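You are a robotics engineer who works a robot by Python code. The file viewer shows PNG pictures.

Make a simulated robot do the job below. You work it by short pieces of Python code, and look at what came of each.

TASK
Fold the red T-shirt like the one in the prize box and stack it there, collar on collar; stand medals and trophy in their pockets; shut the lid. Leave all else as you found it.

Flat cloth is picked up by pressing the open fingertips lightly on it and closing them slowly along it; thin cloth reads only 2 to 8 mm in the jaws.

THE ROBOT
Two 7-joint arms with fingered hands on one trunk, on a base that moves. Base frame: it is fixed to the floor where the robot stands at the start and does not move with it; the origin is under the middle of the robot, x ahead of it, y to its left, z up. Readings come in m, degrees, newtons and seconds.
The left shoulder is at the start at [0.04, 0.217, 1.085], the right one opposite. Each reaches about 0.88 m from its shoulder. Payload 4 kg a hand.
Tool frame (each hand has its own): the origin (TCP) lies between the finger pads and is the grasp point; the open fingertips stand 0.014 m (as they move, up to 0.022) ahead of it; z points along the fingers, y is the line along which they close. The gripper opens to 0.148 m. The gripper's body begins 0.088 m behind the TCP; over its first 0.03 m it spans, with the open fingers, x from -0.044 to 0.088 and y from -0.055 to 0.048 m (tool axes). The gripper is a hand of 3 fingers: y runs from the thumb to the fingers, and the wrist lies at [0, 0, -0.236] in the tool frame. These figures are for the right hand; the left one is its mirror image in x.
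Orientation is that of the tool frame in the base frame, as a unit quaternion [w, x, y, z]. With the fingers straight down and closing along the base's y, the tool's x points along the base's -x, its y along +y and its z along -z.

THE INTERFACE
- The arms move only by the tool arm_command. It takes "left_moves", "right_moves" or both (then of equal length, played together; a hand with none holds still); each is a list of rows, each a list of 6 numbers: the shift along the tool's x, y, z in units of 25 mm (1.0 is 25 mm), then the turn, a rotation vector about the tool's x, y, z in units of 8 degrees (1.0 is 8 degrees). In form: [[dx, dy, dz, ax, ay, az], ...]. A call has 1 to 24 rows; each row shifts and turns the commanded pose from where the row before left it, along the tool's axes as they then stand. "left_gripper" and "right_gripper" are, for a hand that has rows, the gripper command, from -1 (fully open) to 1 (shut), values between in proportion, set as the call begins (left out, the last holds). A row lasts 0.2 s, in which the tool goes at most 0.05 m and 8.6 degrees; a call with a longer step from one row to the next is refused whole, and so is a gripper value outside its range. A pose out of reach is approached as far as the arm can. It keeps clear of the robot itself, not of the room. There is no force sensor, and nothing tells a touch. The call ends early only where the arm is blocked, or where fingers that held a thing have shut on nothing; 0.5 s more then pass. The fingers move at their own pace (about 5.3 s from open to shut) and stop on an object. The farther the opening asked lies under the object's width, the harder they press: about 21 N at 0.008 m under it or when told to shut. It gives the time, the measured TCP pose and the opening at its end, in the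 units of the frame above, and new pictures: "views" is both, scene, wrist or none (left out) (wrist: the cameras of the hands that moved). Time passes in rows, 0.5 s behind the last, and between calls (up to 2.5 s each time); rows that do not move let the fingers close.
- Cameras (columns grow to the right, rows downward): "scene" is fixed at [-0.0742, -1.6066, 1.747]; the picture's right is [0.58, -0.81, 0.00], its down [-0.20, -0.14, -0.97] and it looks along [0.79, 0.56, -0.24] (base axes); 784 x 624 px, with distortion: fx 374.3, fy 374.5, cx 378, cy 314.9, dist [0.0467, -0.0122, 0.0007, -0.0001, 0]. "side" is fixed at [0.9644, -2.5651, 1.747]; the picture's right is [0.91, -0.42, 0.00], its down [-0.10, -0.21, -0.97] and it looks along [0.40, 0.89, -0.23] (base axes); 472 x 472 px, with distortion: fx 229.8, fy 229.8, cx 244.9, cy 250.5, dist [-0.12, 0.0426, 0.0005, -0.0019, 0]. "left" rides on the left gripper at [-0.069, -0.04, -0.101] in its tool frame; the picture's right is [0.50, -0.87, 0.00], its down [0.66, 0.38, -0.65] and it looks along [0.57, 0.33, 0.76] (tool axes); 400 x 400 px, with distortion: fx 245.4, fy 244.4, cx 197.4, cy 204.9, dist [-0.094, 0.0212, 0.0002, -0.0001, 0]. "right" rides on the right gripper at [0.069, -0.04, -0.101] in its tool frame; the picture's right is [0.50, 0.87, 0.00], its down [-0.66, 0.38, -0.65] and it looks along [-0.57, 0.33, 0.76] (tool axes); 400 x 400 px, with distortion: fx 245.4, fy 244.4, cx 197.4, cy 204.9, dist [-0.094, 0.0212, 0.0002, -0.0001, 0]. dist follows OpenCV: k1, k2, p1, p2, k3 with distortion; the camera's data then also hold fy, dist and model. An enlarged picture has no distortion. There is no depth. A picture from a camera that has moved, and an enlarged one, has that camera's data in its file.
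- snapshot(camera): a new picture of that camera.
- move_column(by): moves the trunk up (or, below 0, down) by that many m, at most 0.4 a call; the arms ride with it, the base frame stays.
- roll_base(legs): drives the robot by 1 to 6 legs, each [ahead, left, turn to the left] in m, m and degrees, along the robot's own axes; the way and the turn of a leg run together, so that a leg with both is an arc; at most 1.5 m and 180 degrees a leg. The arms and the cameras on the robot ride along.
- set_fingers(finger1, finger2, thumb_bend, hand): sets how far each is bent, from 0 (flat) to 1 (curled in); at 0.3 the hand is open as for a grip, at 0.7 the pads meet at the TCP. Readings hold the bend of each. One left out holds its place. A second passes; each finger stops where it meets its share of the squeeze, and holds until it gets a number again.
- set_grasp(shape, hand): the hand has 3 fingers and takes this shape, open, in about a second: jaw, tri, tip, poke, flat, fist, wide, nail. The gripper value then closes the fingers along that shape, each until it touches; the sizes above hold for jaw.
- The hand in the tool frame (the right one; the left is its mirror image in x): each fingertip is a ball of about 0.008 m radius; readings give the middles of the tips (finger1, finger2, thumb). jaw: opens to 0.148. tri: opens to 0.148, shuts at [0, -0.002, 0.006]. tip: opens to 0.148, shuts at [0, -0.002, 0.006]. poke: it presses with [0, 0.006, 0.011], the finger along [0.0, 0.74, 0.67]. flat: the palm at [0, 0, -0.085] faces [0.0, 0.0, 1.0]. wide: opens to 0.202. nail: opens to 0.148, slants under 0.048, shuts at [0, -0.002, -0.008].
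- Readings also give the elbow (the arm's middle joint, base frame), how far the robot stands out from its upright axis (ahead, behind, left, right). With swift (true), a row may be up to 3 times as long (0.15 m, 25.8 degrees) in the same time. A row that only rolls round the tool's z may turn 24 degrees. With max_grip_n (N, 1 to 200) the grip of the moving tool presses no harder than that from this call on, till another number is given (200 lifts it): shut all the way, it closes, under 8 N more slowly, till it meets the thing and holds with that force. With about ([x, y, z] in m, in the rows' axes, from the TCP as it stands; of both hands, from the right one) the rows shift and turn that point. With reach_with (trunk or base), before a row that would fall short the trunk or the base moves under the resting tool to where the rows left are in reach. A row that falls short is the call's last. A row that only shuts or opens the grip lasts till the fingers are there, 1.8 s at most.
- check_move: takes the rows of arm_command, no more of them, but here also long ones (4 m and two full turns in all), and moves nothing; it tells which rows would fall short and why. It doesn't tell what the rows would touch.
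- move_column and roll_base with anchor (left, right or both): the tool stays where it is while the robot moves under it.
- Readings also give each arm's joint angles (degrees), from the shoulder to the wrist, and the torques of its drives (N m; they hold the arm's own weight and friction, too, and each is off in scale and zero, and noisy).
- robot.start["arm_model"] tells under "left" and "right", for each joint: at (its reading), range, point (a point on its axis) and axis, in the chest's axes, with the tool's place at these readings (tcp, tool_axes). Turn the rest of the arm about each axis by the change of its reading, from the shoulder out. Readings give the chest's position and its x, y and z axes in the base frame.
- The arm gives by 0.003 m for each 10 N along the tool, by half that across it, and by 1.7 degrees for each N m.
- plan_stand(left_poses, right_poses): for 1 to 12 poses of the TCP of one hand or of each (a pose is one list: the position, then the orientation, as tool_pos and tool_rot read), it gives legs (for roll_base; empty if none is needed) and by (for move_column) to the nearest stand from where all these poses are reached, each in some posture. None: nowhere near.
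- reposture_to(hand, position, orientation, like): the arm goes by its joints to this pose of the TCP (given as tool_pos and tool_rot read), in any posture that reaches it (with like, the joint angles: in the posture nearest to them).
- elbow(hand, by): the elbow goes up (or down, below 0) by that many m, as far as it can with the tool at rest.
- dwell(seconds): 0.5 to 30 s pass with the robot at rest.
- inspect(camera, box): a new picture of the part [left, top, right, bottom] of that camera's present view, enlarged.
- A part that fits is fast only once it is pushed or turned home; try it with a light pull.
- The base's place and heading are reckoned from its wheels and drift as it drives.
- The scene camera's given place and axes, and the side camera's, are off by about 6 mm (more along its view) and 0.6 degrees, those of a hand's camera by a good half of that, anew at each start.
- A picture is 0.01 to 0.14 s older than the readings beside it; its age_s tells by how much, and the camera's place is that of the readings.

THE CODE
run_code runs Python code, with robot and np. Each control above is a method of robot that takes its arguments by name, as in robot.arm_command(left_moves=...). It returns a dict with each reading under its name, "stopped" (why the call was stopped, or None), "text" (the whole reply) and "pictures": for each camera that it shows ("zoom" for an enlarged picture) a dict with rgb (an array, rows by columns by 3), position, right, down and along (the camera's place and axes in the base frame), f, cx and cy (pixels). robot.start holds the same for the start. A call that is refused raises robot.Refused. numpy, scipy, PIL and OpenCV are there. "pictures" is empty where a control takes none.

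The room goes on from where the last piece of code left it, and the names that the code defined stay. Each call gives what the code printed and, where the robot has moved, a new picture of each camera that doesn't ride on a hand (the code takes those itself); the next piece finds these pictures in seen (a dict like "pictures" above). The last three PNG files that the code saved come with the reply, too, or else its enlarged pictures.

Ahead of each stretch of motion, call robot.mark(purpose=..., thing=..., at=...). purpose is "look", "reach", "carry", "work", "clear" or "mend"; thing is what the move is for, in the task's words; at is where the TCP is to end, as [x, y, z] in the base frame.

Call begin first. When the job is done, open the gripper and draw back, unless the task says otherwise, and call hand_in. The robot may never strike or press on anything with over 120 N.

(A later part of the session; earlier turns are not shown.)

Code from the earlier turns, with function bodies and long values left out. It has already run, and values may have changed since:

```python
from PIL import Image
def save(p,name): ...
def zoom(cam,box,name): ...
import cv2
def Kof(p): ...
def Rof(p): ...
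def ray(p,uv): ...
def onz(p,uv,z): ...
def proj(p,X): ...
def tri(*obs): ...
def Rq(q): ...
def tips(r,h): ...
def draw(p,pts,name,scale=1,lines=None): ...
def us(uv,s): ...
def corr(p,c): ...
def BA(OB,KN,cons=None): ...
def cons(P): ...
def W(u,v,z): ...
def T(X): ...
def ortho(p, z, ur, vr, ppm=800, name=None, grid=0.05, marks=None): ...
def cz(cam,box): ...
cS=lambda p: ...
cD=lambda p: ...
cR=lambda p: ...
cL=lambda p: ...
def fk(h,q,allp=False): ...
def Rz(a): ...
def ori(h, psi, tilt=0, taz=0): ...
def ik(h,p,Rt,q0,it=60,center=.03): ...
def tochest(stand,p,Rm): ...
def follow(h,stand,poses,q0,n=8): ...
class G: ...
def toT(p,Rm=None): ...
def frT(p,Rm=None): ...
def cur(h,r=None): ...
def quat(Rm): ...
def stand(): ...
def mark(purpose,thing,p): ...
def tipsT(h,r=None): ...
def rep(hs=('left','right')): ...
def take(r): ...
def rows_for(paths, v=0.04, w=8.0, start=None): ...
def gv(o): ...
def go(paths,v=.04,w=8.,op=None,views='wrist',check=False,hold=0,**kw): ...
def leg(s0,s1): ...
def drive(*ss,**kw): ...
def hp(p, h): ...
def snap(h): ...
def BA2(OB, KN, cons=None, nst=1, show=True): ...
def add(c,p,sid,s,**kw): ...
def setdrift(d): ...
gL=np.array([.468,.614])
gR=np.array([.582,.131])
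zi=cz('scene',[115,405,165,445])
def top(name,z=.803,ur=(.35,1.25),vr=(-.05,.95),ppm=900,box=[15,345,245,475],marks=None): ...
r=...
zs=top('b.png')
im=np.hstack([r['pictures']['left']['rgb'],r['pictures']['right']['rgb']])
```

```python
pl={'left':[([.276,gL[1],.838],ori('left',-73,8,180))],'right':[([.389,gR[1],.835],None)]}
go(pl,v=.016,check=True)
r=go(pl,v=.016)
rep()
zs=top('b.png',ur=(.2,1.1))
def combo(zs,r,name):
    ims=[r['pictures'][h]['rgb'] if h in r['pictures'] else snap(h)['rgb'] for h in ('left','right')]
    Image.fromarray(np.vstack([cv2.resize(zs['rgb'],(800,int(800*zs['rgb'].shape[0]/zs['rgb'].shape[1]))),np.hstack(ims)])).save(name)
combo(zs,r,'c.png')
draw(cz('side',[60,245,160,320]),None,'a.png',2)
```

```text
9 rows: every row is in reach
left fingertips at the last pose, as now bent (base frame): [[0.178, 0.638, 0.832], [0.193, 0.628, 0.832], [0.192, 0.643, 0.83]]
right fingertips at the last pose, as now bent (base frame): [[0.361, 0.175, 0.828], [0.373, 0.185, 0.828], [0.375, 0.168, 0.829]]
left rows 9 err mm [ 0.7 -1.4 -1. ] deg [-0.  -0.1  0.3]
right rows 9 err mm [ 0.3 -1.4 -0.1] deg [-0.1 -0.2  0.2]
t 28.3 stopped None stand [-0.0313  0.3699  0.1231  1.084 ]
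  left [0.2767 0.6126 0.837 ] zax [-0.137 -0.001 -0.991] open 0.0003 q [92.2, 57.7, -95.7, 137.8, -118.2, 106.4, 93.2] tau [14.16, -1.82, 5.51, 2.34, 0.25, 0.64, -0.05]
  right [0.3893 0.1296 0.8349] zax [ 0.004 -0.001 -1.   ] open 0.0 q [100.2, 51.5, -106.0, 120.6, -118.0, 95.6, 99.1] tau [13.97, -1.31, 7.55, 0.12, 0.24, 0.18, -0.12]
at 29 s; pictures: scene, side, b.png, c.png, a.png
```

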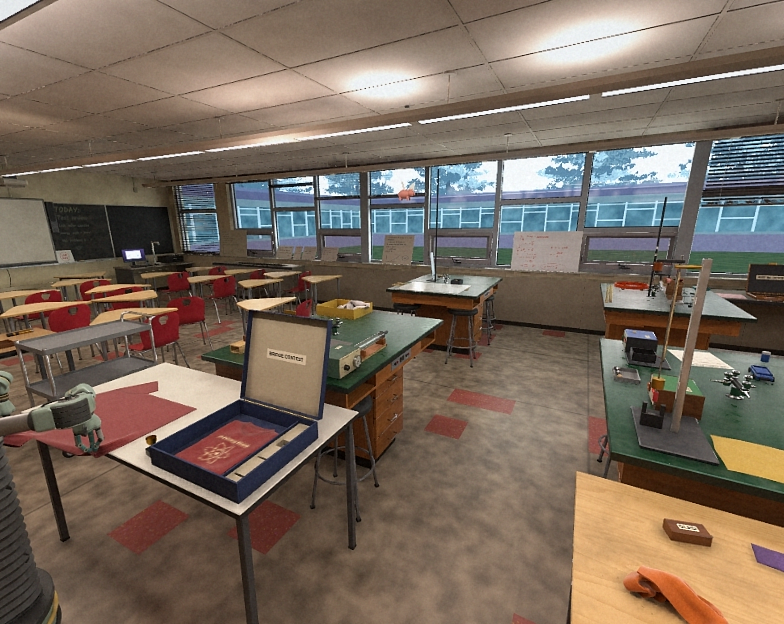

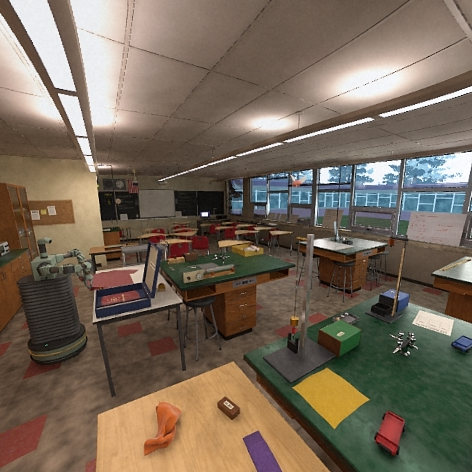

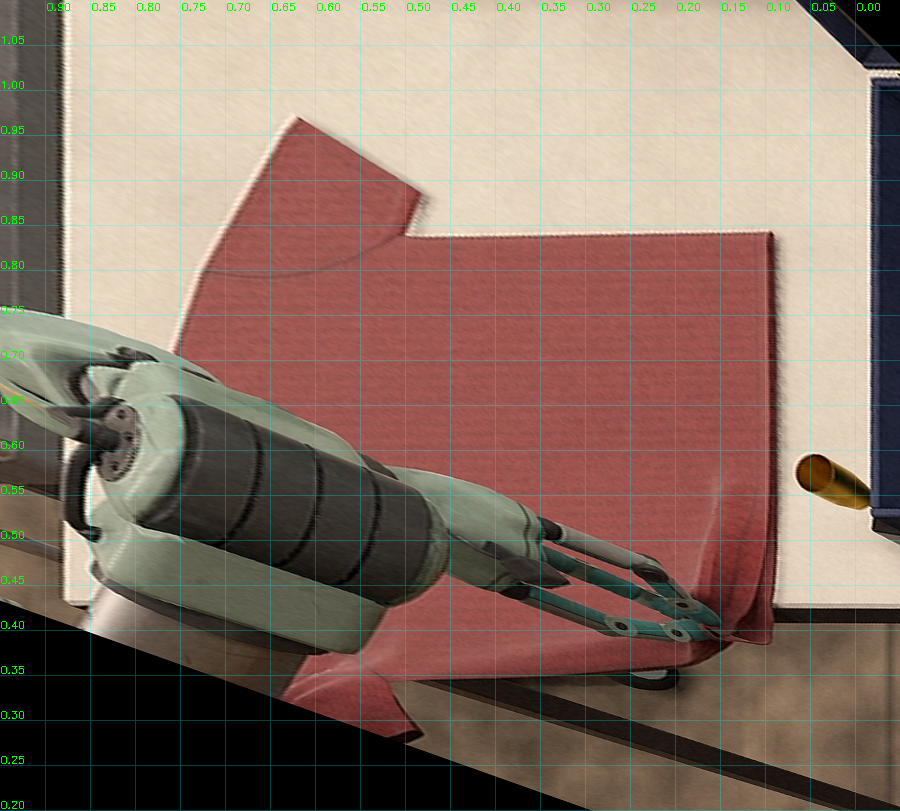

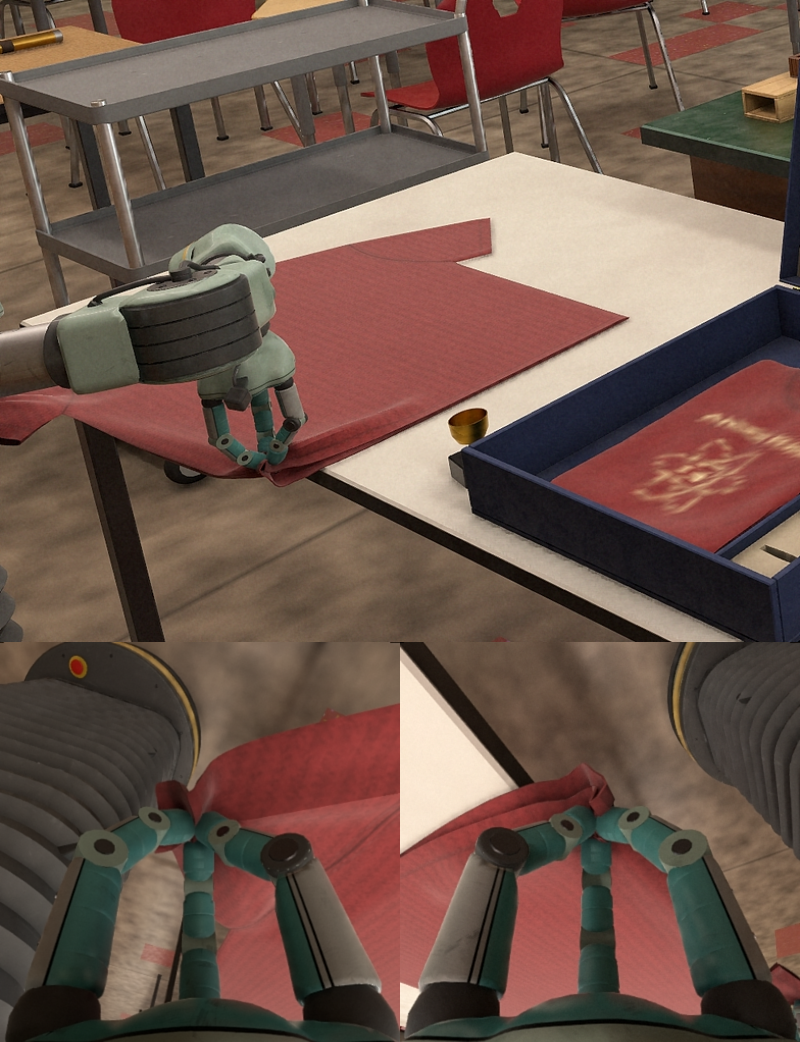

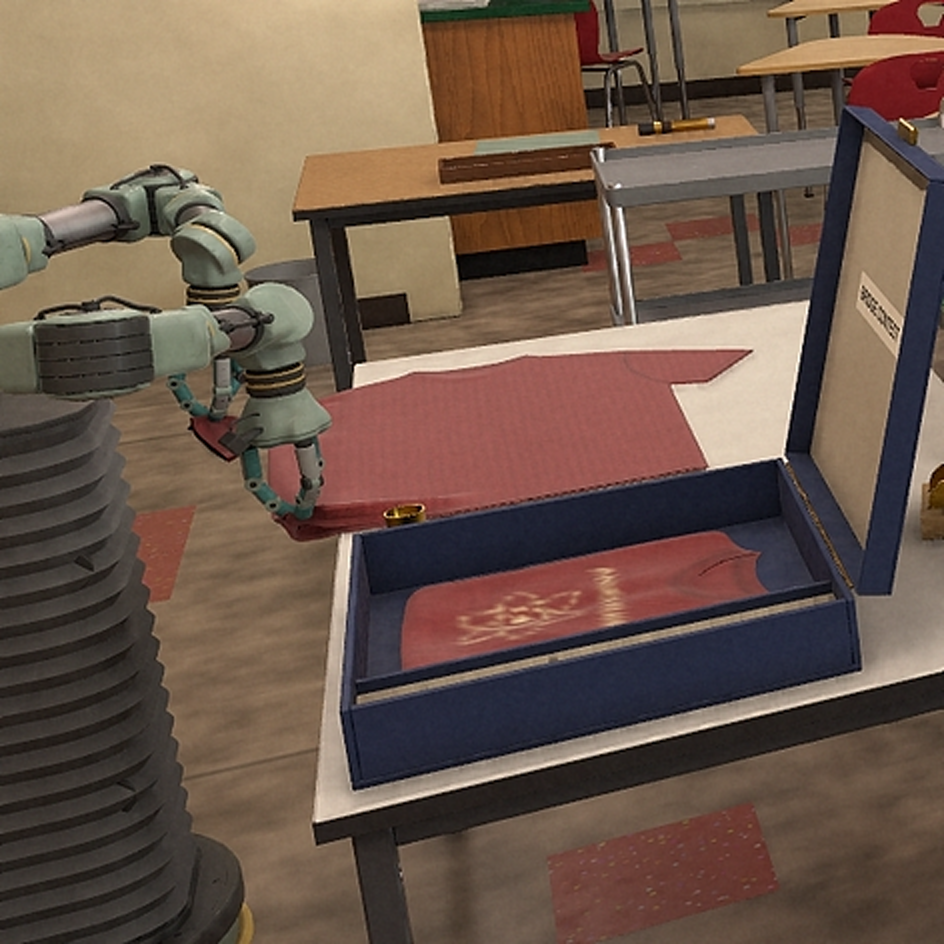

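```python
F=.451;dL=.176;dR=.064
def arcpt(F,d,a,sgn=1,z0=.812):
    a=np.radians(a);return F-sgn*d*np.cos(a),z0+d*np.sin(a)
angs=[30,50,70,90,110]
pl={'left':[],'right':[]}
for a in angs:
    u,z=arcpt(F,dL*(1-.03*a/90),a);pl['left'].append(([u,.611,z],ori('left',-73,8+ (a-10)*.08,180)))
    u,z=arcpt(F,dR,a,z0=.818);pl['right'].append(([u,.131,z],ori('right',60,a*.22,180)))
mark('work','red T-shirt, fold the near side',[.505,.131,.835])
go(pl,v=.022,check=True)
r=go(pl,v=.022)
rep()
zs=top('b.png',ur=(.2,1.1));combo(zs,r,'c.png')
draw(cz('side',[60,245,160,320]),None,'a.png',2)
```

```text
15 rows: every row is in reach
left fingertips at the last pose, as now bent (base frame): [[0.408, 0.667, 0.968], [0.423, 0.657, 0.966], [0.422, 0.672, 0.964]]
right fingertips at the last pose, as now bent (base frame): [[0.442, 0.187, 0.875], [0.453, 0.196, 0.87], [0.455, 0.18, 0.871]]
left rows 15 err mm [-0.1 -0.8 -0. ] deg [ 0.2 -0.3  0.2]
right rows 15 err mm [-0.8 -0.9  0.6] deg [-0.  -0.3  0.3]
t 32.2 stopped None stand [-0.0313  0.3699  0.1231  1.084 ]
  left [0.5089 0.6102 0.9713] zax [-0.27   0.003 -0.963] open 0.0007 q [110.2, 29.7, -107.6, 67.0, -108.9, 129.2, 36.4] tau [21.6, -2.68, 5.44, -0.45, -0.03, 0.43, -0.07]
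  right [0.4721 0.1301 0.8787] zax [-0.404 -0.002 -0.915] open 0.0 q [103.6, 31.3, -114.3, 72.8, -99.8, 119.1, 55.8] tau [19.18, -2.12, 6.68, -1.54, 0.27, 0.29, -0.07]
at 33 s; pictures: scene, side, b.png, c.png, a.png
```

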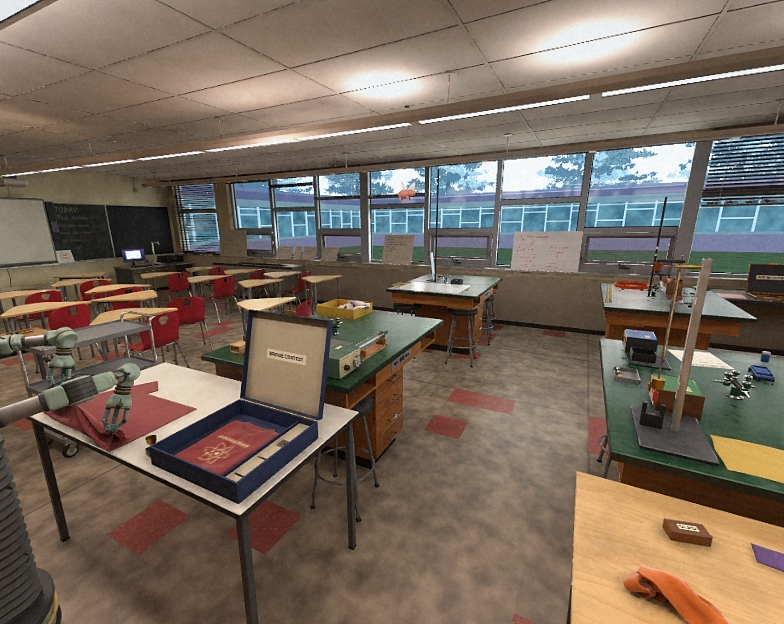

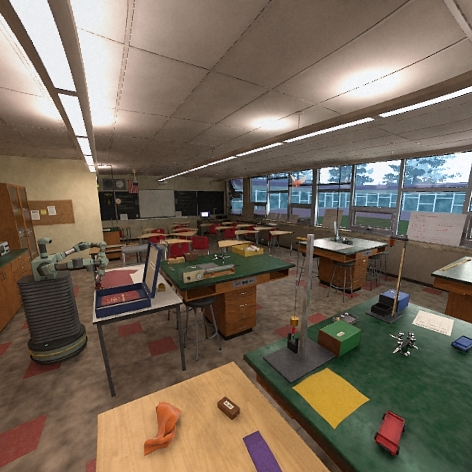

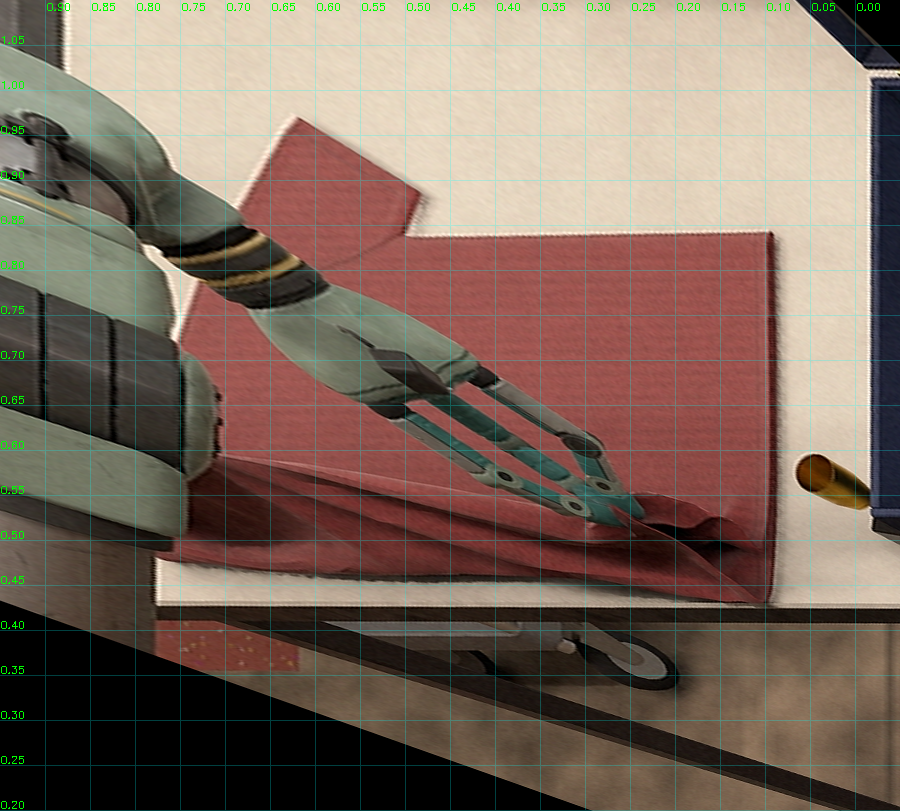

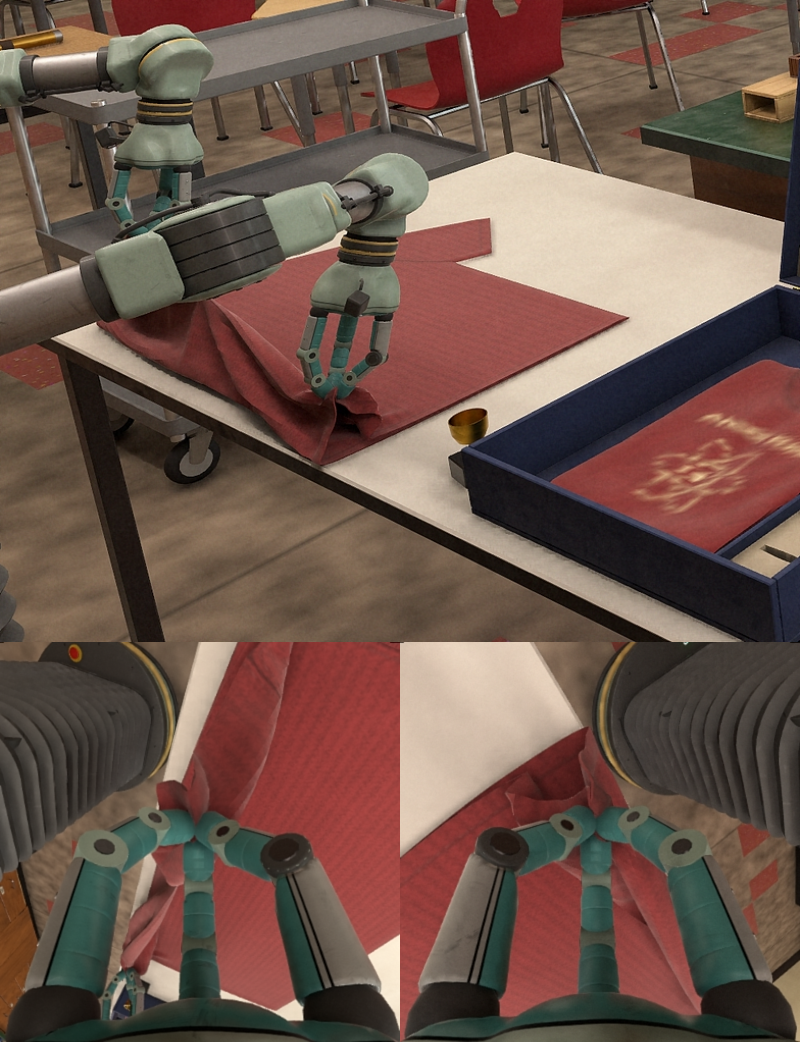

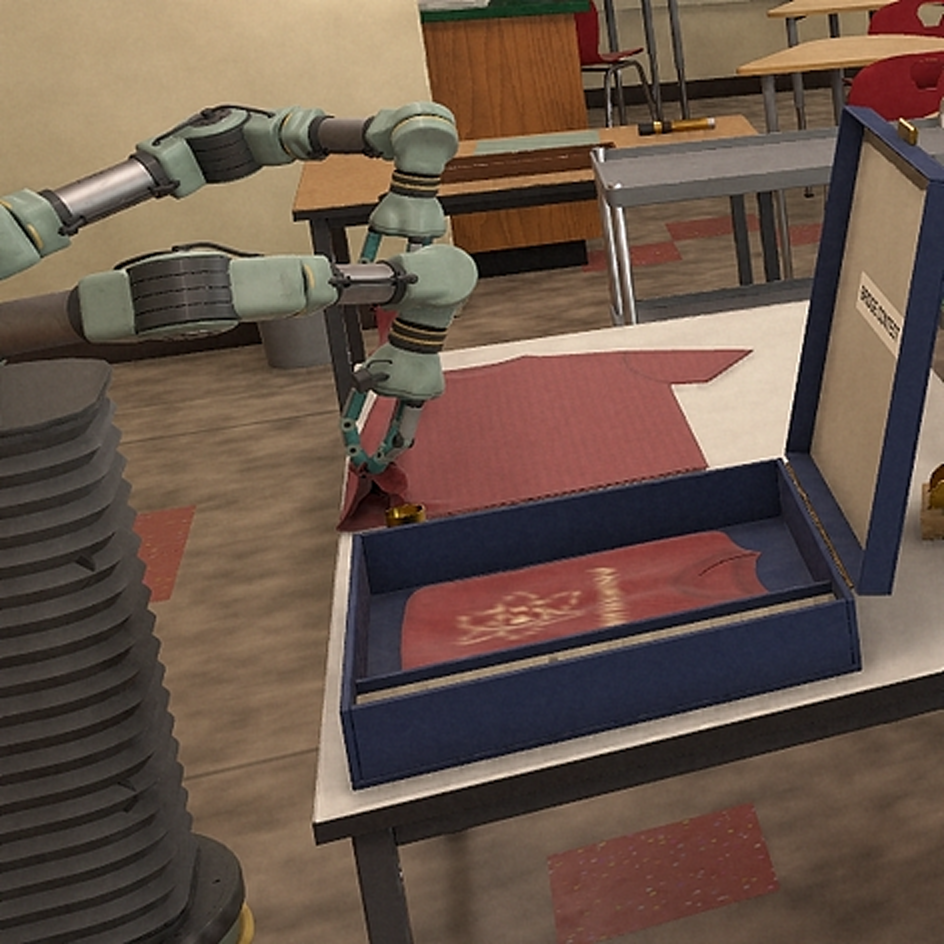

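```python
draw(cz('scene',[85,405,150,457]),None,'a.png',1.3)
draw(cz('right',[80,50,300,270]),None,'b.png',2)
draw(cz('left',[100,0,320,220]),None,'c.png',2)
```

```text
at 33 s; pictures: a.png, b.png, c.png
```

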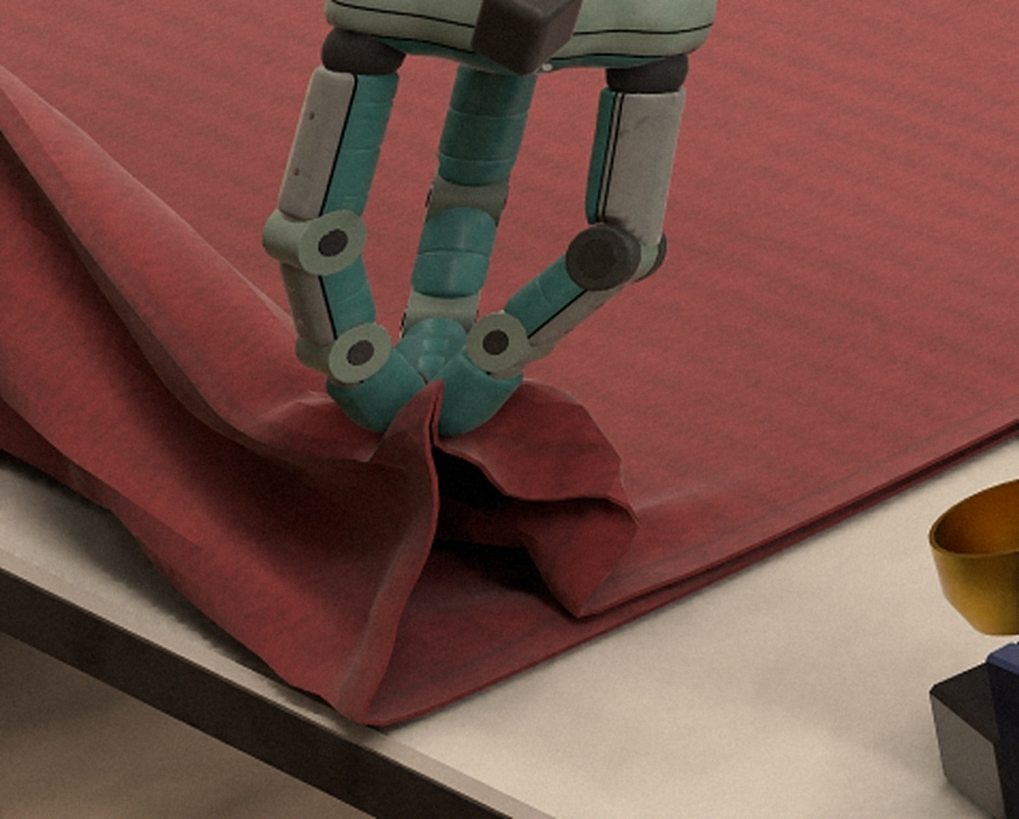

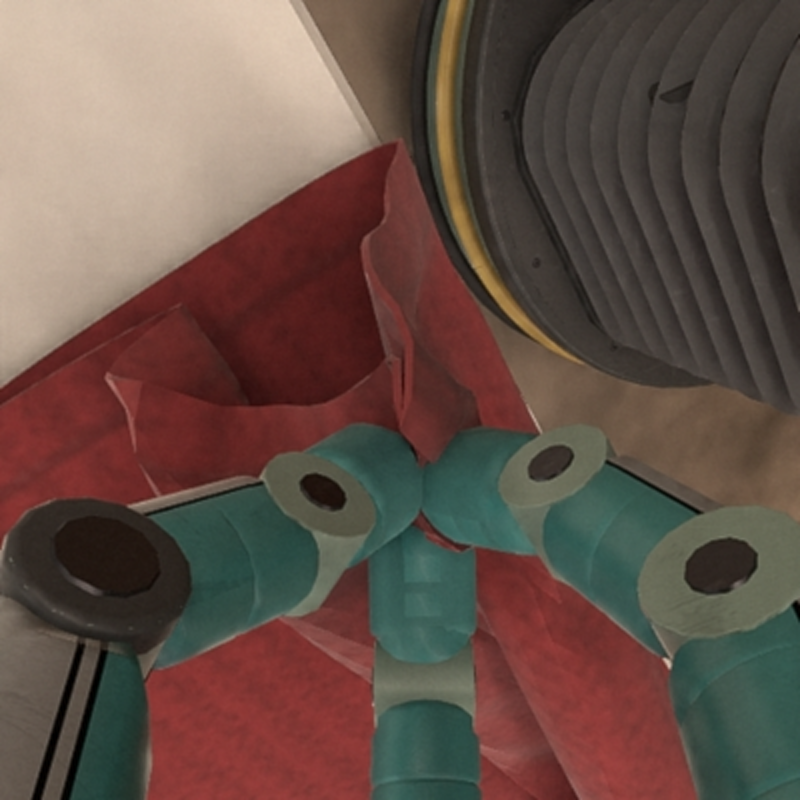

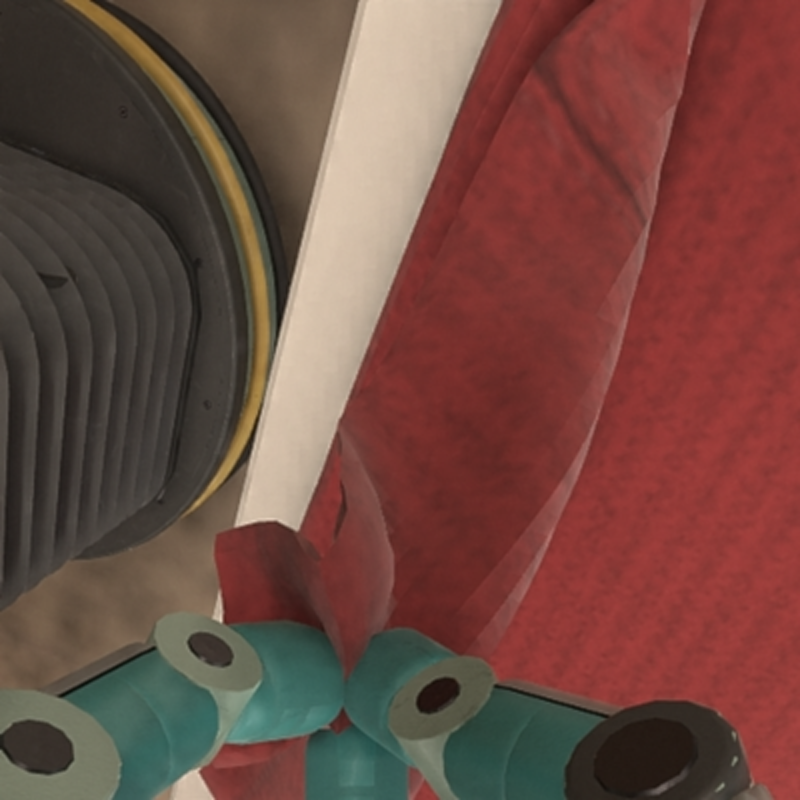

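```python
pl={'left':[([.56,.611,.94],ori('left',-73,10,180)),([.598,.611,.895],ori('left',-73,4,180)),([.618,.611,.84],ori('left',-73,0,180))],
    'right':[([.505,.127,.872],ori('right',60,22,180)),([.53,.124,.855],ori('right',60,19,180)),([.545,.122,.835],ori('right',60,16,180))]}
mark('work','red T-shirt, fold the near side',[.545,.122,.835])
go(pl,v=.02,check=True)
r=go(pl,v=.02)
rep()
zs=top('b.png',ur=(.3,1.1));combo(zs,r,'c.png')
draw(cz('side',[60,245,160,320]),None,'a.png',2)
```

```text
9 rows: every row is in reach
left fingertips at the last pose, as now bent (base frame): [[0.518, 0.683, 0.835], [0.533, 0.673, 0.835], [0.532, 0.688, 0.834]]
right fingertips at the last pose, as now bent (base frame): [[0.516, 0.187, 0.831], [0.527, 0.197, 0.827], [0.528, 0.181, 0.827]]
left rows 9 err mm [ 1.1 -0.6  0.4] deg [0.2 0.1 0.1]
right rows 9 err mm [ 0.7 -0.6  0.8] deg [-0.4 -0.1  0.3]
t 35.3 stopped None stand [-0.0313  0.3699  0.1231  1.084 ]
  left [0.6191 0.6104 0.8404] zax [-0.001  0.003 -1.   ] open 0.0007 q [93.6, 24.0, -100.7, 51.7, -113.6, 102.0, 42.4] tau [23.97, -0.5, 4.99, 1.36, -0.3, 0.17, -0.09]
  right [0.5457 0.1214 0.8358] zax [-0.273 -0.007 -0.962] open 0.0 q [97.7, 25.0, -114.0, 55.4, -101.8, 111.6, 49.7] tau [20.72, -0.54, 5.77, -1.2, 0.07, 0.07, -0.02]
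at 35 s; pictures: scene, side, b.png, c.png, a.png
```

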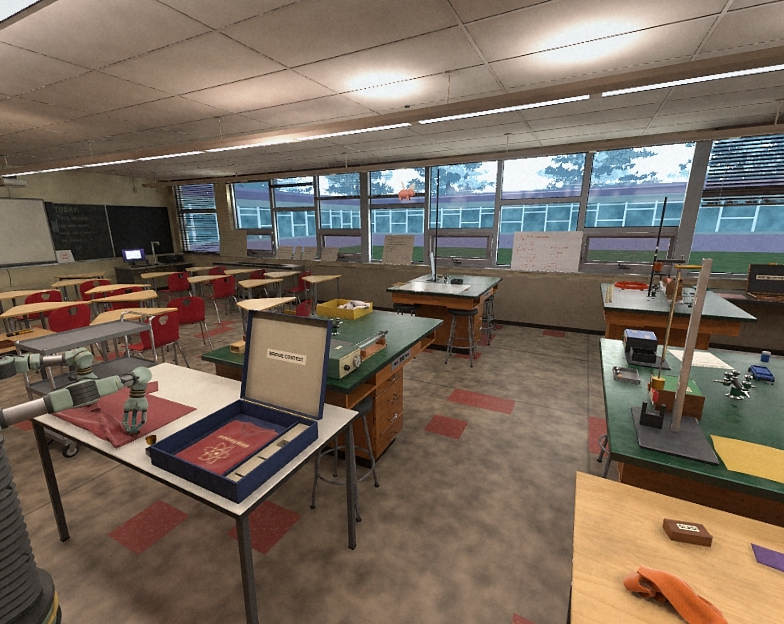

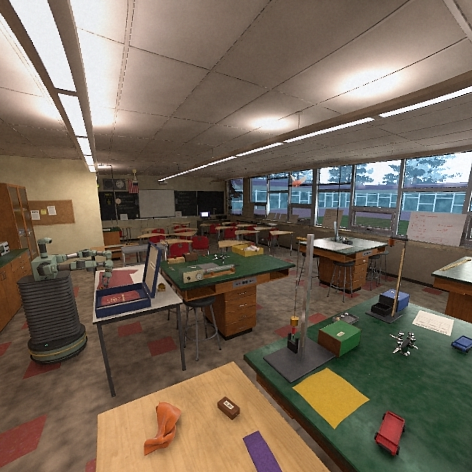

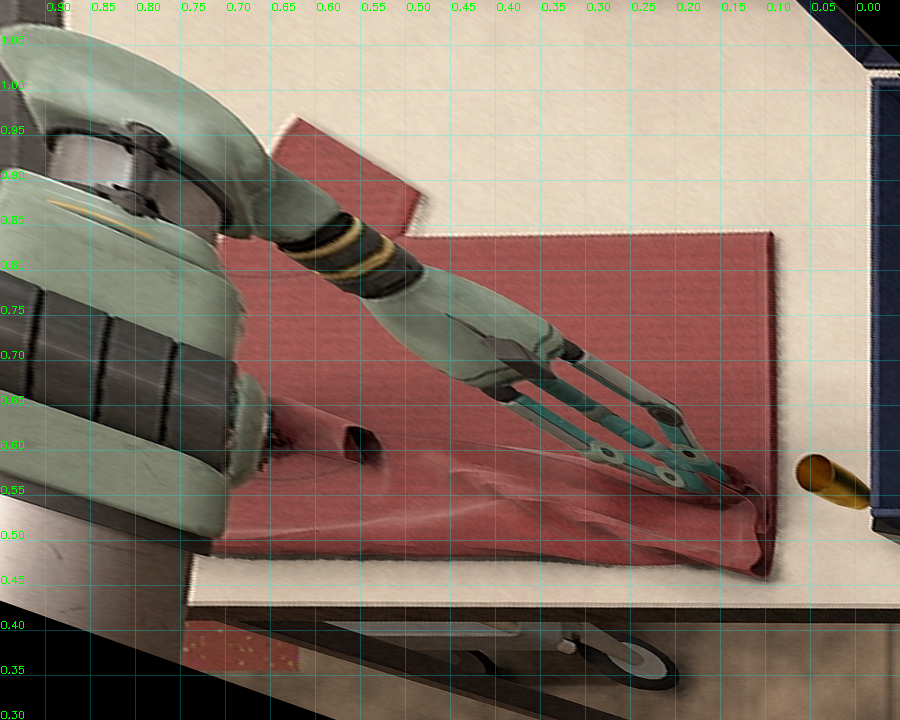

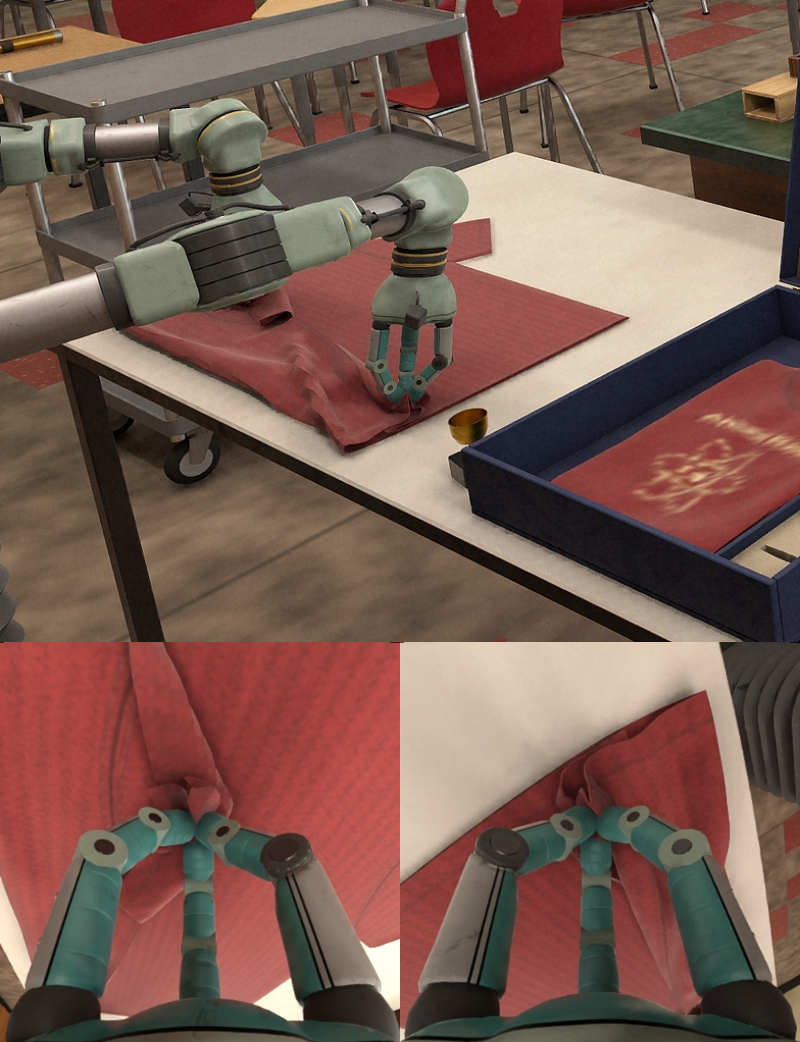

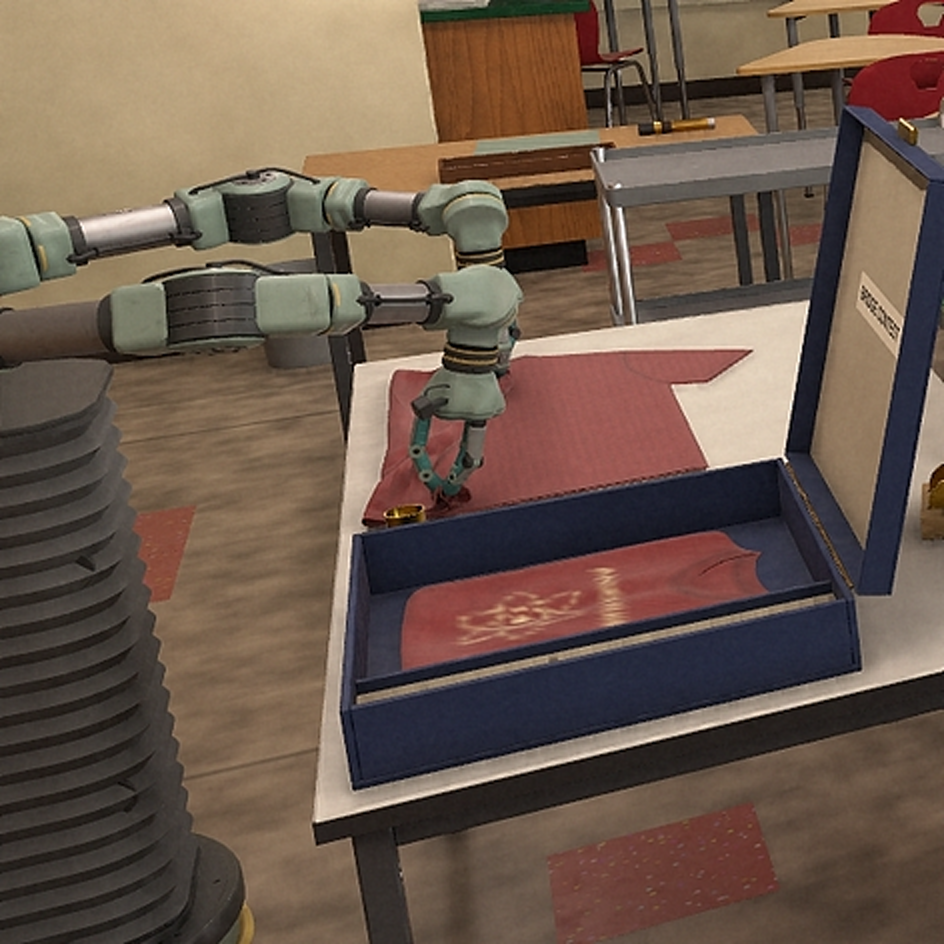

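```python
zz=cz('side',[85,255,145,315]);ortho(zz,.803,(.35,1.1),(0,.95),900,'a.png')
draw(cz('scene',[45,385,150,457]),None,'b.png',1.3)
Lp=hp(snap('left'),'left');ortho(Lp,.805,(.35,.9),(.3,.9),1300,'c.png')
```

```text
at 35 s; pictures: a.png, b.png, c.png
```

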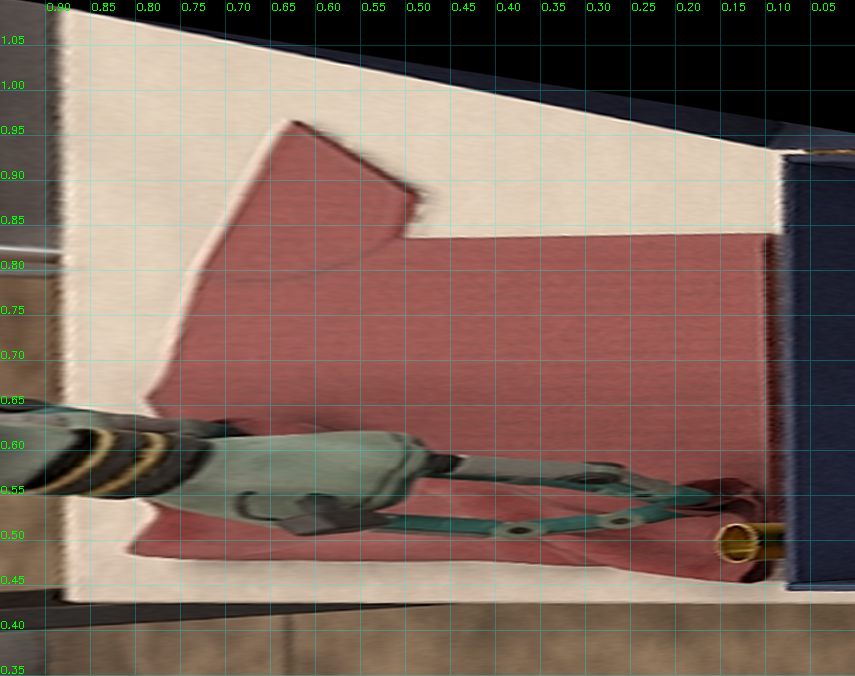

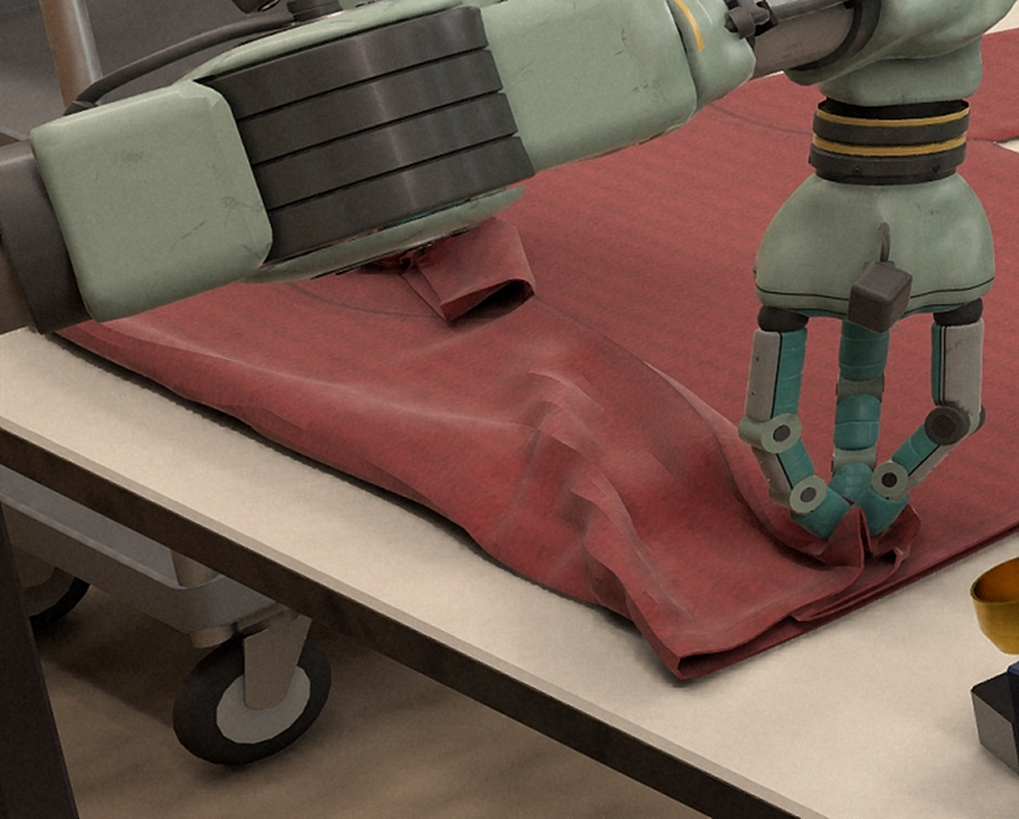

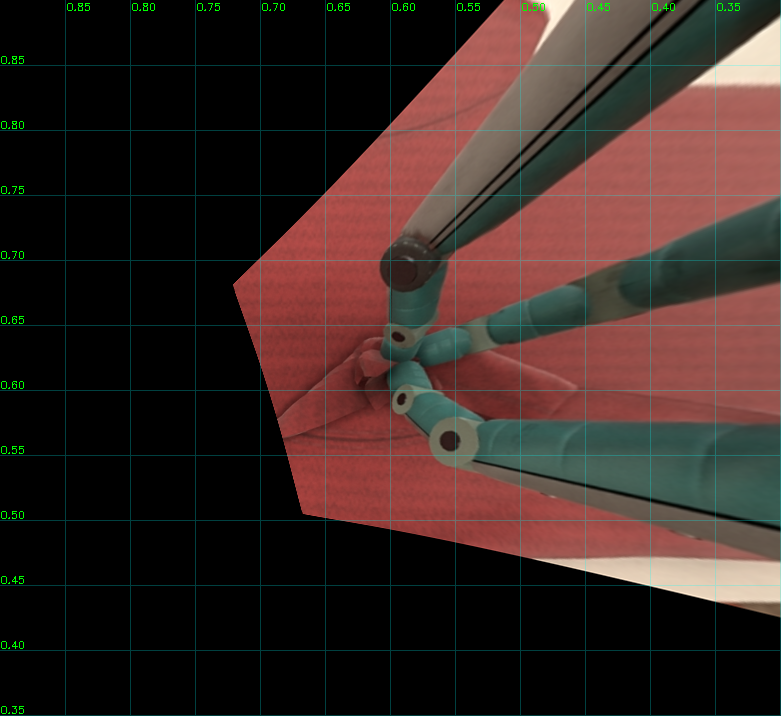

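```python
Ls=[(.57,.89,3),(.49,.93,6),(.41,.93,8),(.355,.905,8)];Rs=[(.52,.855,16),(.48,.868,16),(.44,.868,14),(.42,.862,12)]
pl={'left':[([u,.606,z],ori('left',-73,t,180)) for u,z,t in Ls],'right':[([u,.128,z],ori('right',60,t,180)) for u,z,t in Rs]}
mark('mend','red T-shirt, near fold too deep',[.355,.606,.905])
r=go(pl,v=.025)
rep()
zz=cz('side',[75,250,145,315]);ortho(zz,.803,(.25,1.1),(0,.95),900,'a.png')
zs=cz('scene',[15,365,175,470]);combo(zs,r,'c.png')
```

```text
left rows 14 err mm [ 0.5 -1.4 -0.7] deg [ 0.  -0.5  0. ]
right rows 14 err mm [-0.1 -1.   0.1] deg [-0.1  0.1  0.2]
t 38.8 stopped None stand [-0.0313  0.3699  0.1231  1.0848]
  left [0.3555 0.6046 0.9043] zax [-0.13   0.    -0.991] open 0.0007 q [102.2, 51.1, -95.0, 120.6, -111.6, 113.1, 79.4] tau [16.34, -1.92, 6.3, 1.55, 0.21, 0.38, -0.02]
  right [0.4199 0.127  0.8621] zax [-0.21  -0.003 -0.978] open 0.0 q [104.3, 44.0, -109.6, 101.3, -104.6, 103.7, 80.7] tau [15.7, -1.73, 7.63, -0.23, 0.32, 0.15, -0.01]
at 39 s; pictures: scene, side, a.png, c.png
```

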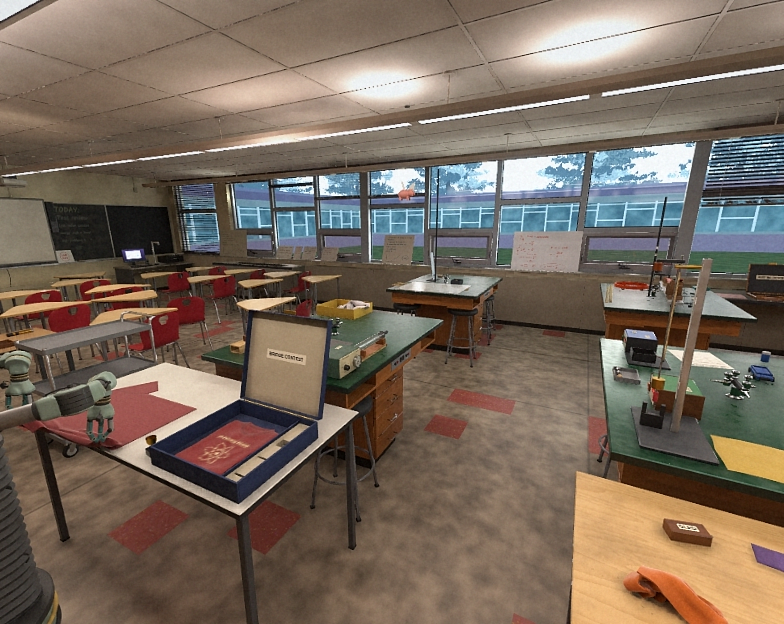

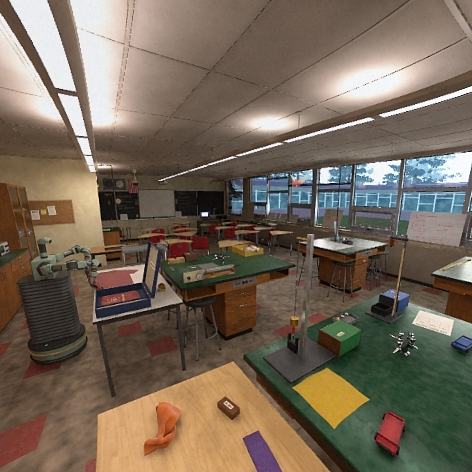

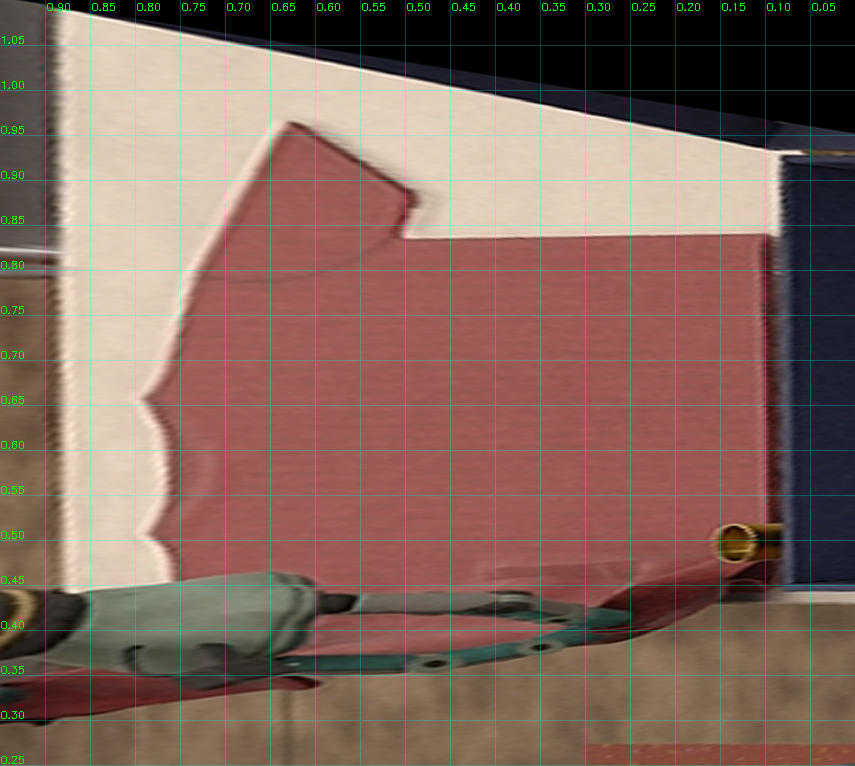

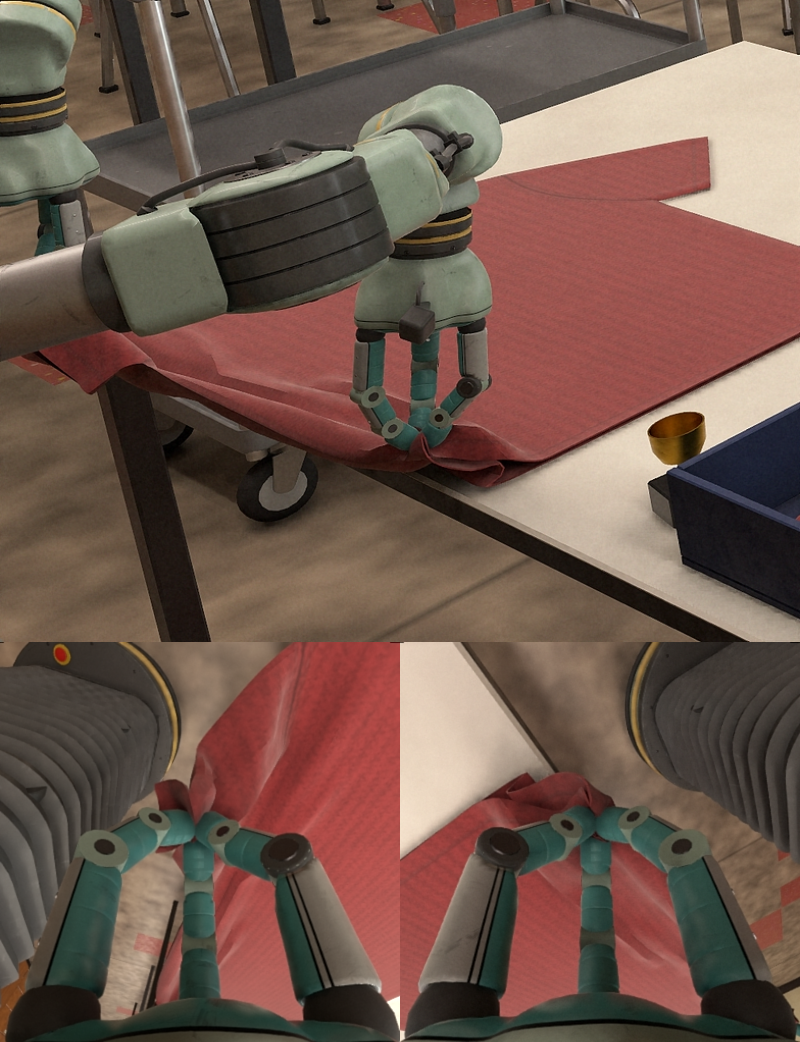

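```python
Ls=[(.43,.925,8),(.51,.92,6),(.575,.885,3),(.61,.84,0)];Rs=[(.46,.862,15),(.497,.86,18),(.525,.85,18),(.538,.833,16)]
pl={'left':[([u,.608,z],ori('left',-73,t,180)) for u,z,t in Ls],'right':[([u,.126,z],ori('right',60,t,180)) for u,z,t in Rs]}
mark('work','red T-shirt, fold the near side',[.61,.608,.84])
r=go(pl,v=.022)
rep()
zz=cz('side',[75,250,145,315]);ortho(zz,.803,(.35,1.0),(0,.95),1000,'a.png')
zs=cz('scene',[15,365,175,470]);combo(zs,r,'c.png')
```

```text
left rows 15 err mm [-0.  -0.2  0.1] deg [-0.1  0.2 -0. ]
right rows 15 err mm [ 0.4 -0.7  0.3] deg [0.1 0.1 0.2]
t 43.0 stopped None stand [-0.0313  0.3699  0.1231  1.0848]
  left [0.61   0.6078 0.8401] zax [-0.003 -0.001 -1.   ] open 0.0007 q [93.7, 25.6, -100.4, 55.9, -114.1, 101.9, 45.1] tau [23.53, -1.15, 5.59, 1.55, -0.24, 0.24, -0.06]
  right [0.5384 0.1253 0.8333] zax [-0.277 -0.    -0.961] open 0.0 q [98.1, 26.0, -114.5, 58.6, -100.4, 109.7, 52.4] tau [19.98, -0.9, 6.19, -1.44, 0.15, 0.08, 0.01]
at 43 s; pictures: scene, side, a.png, c.png
```

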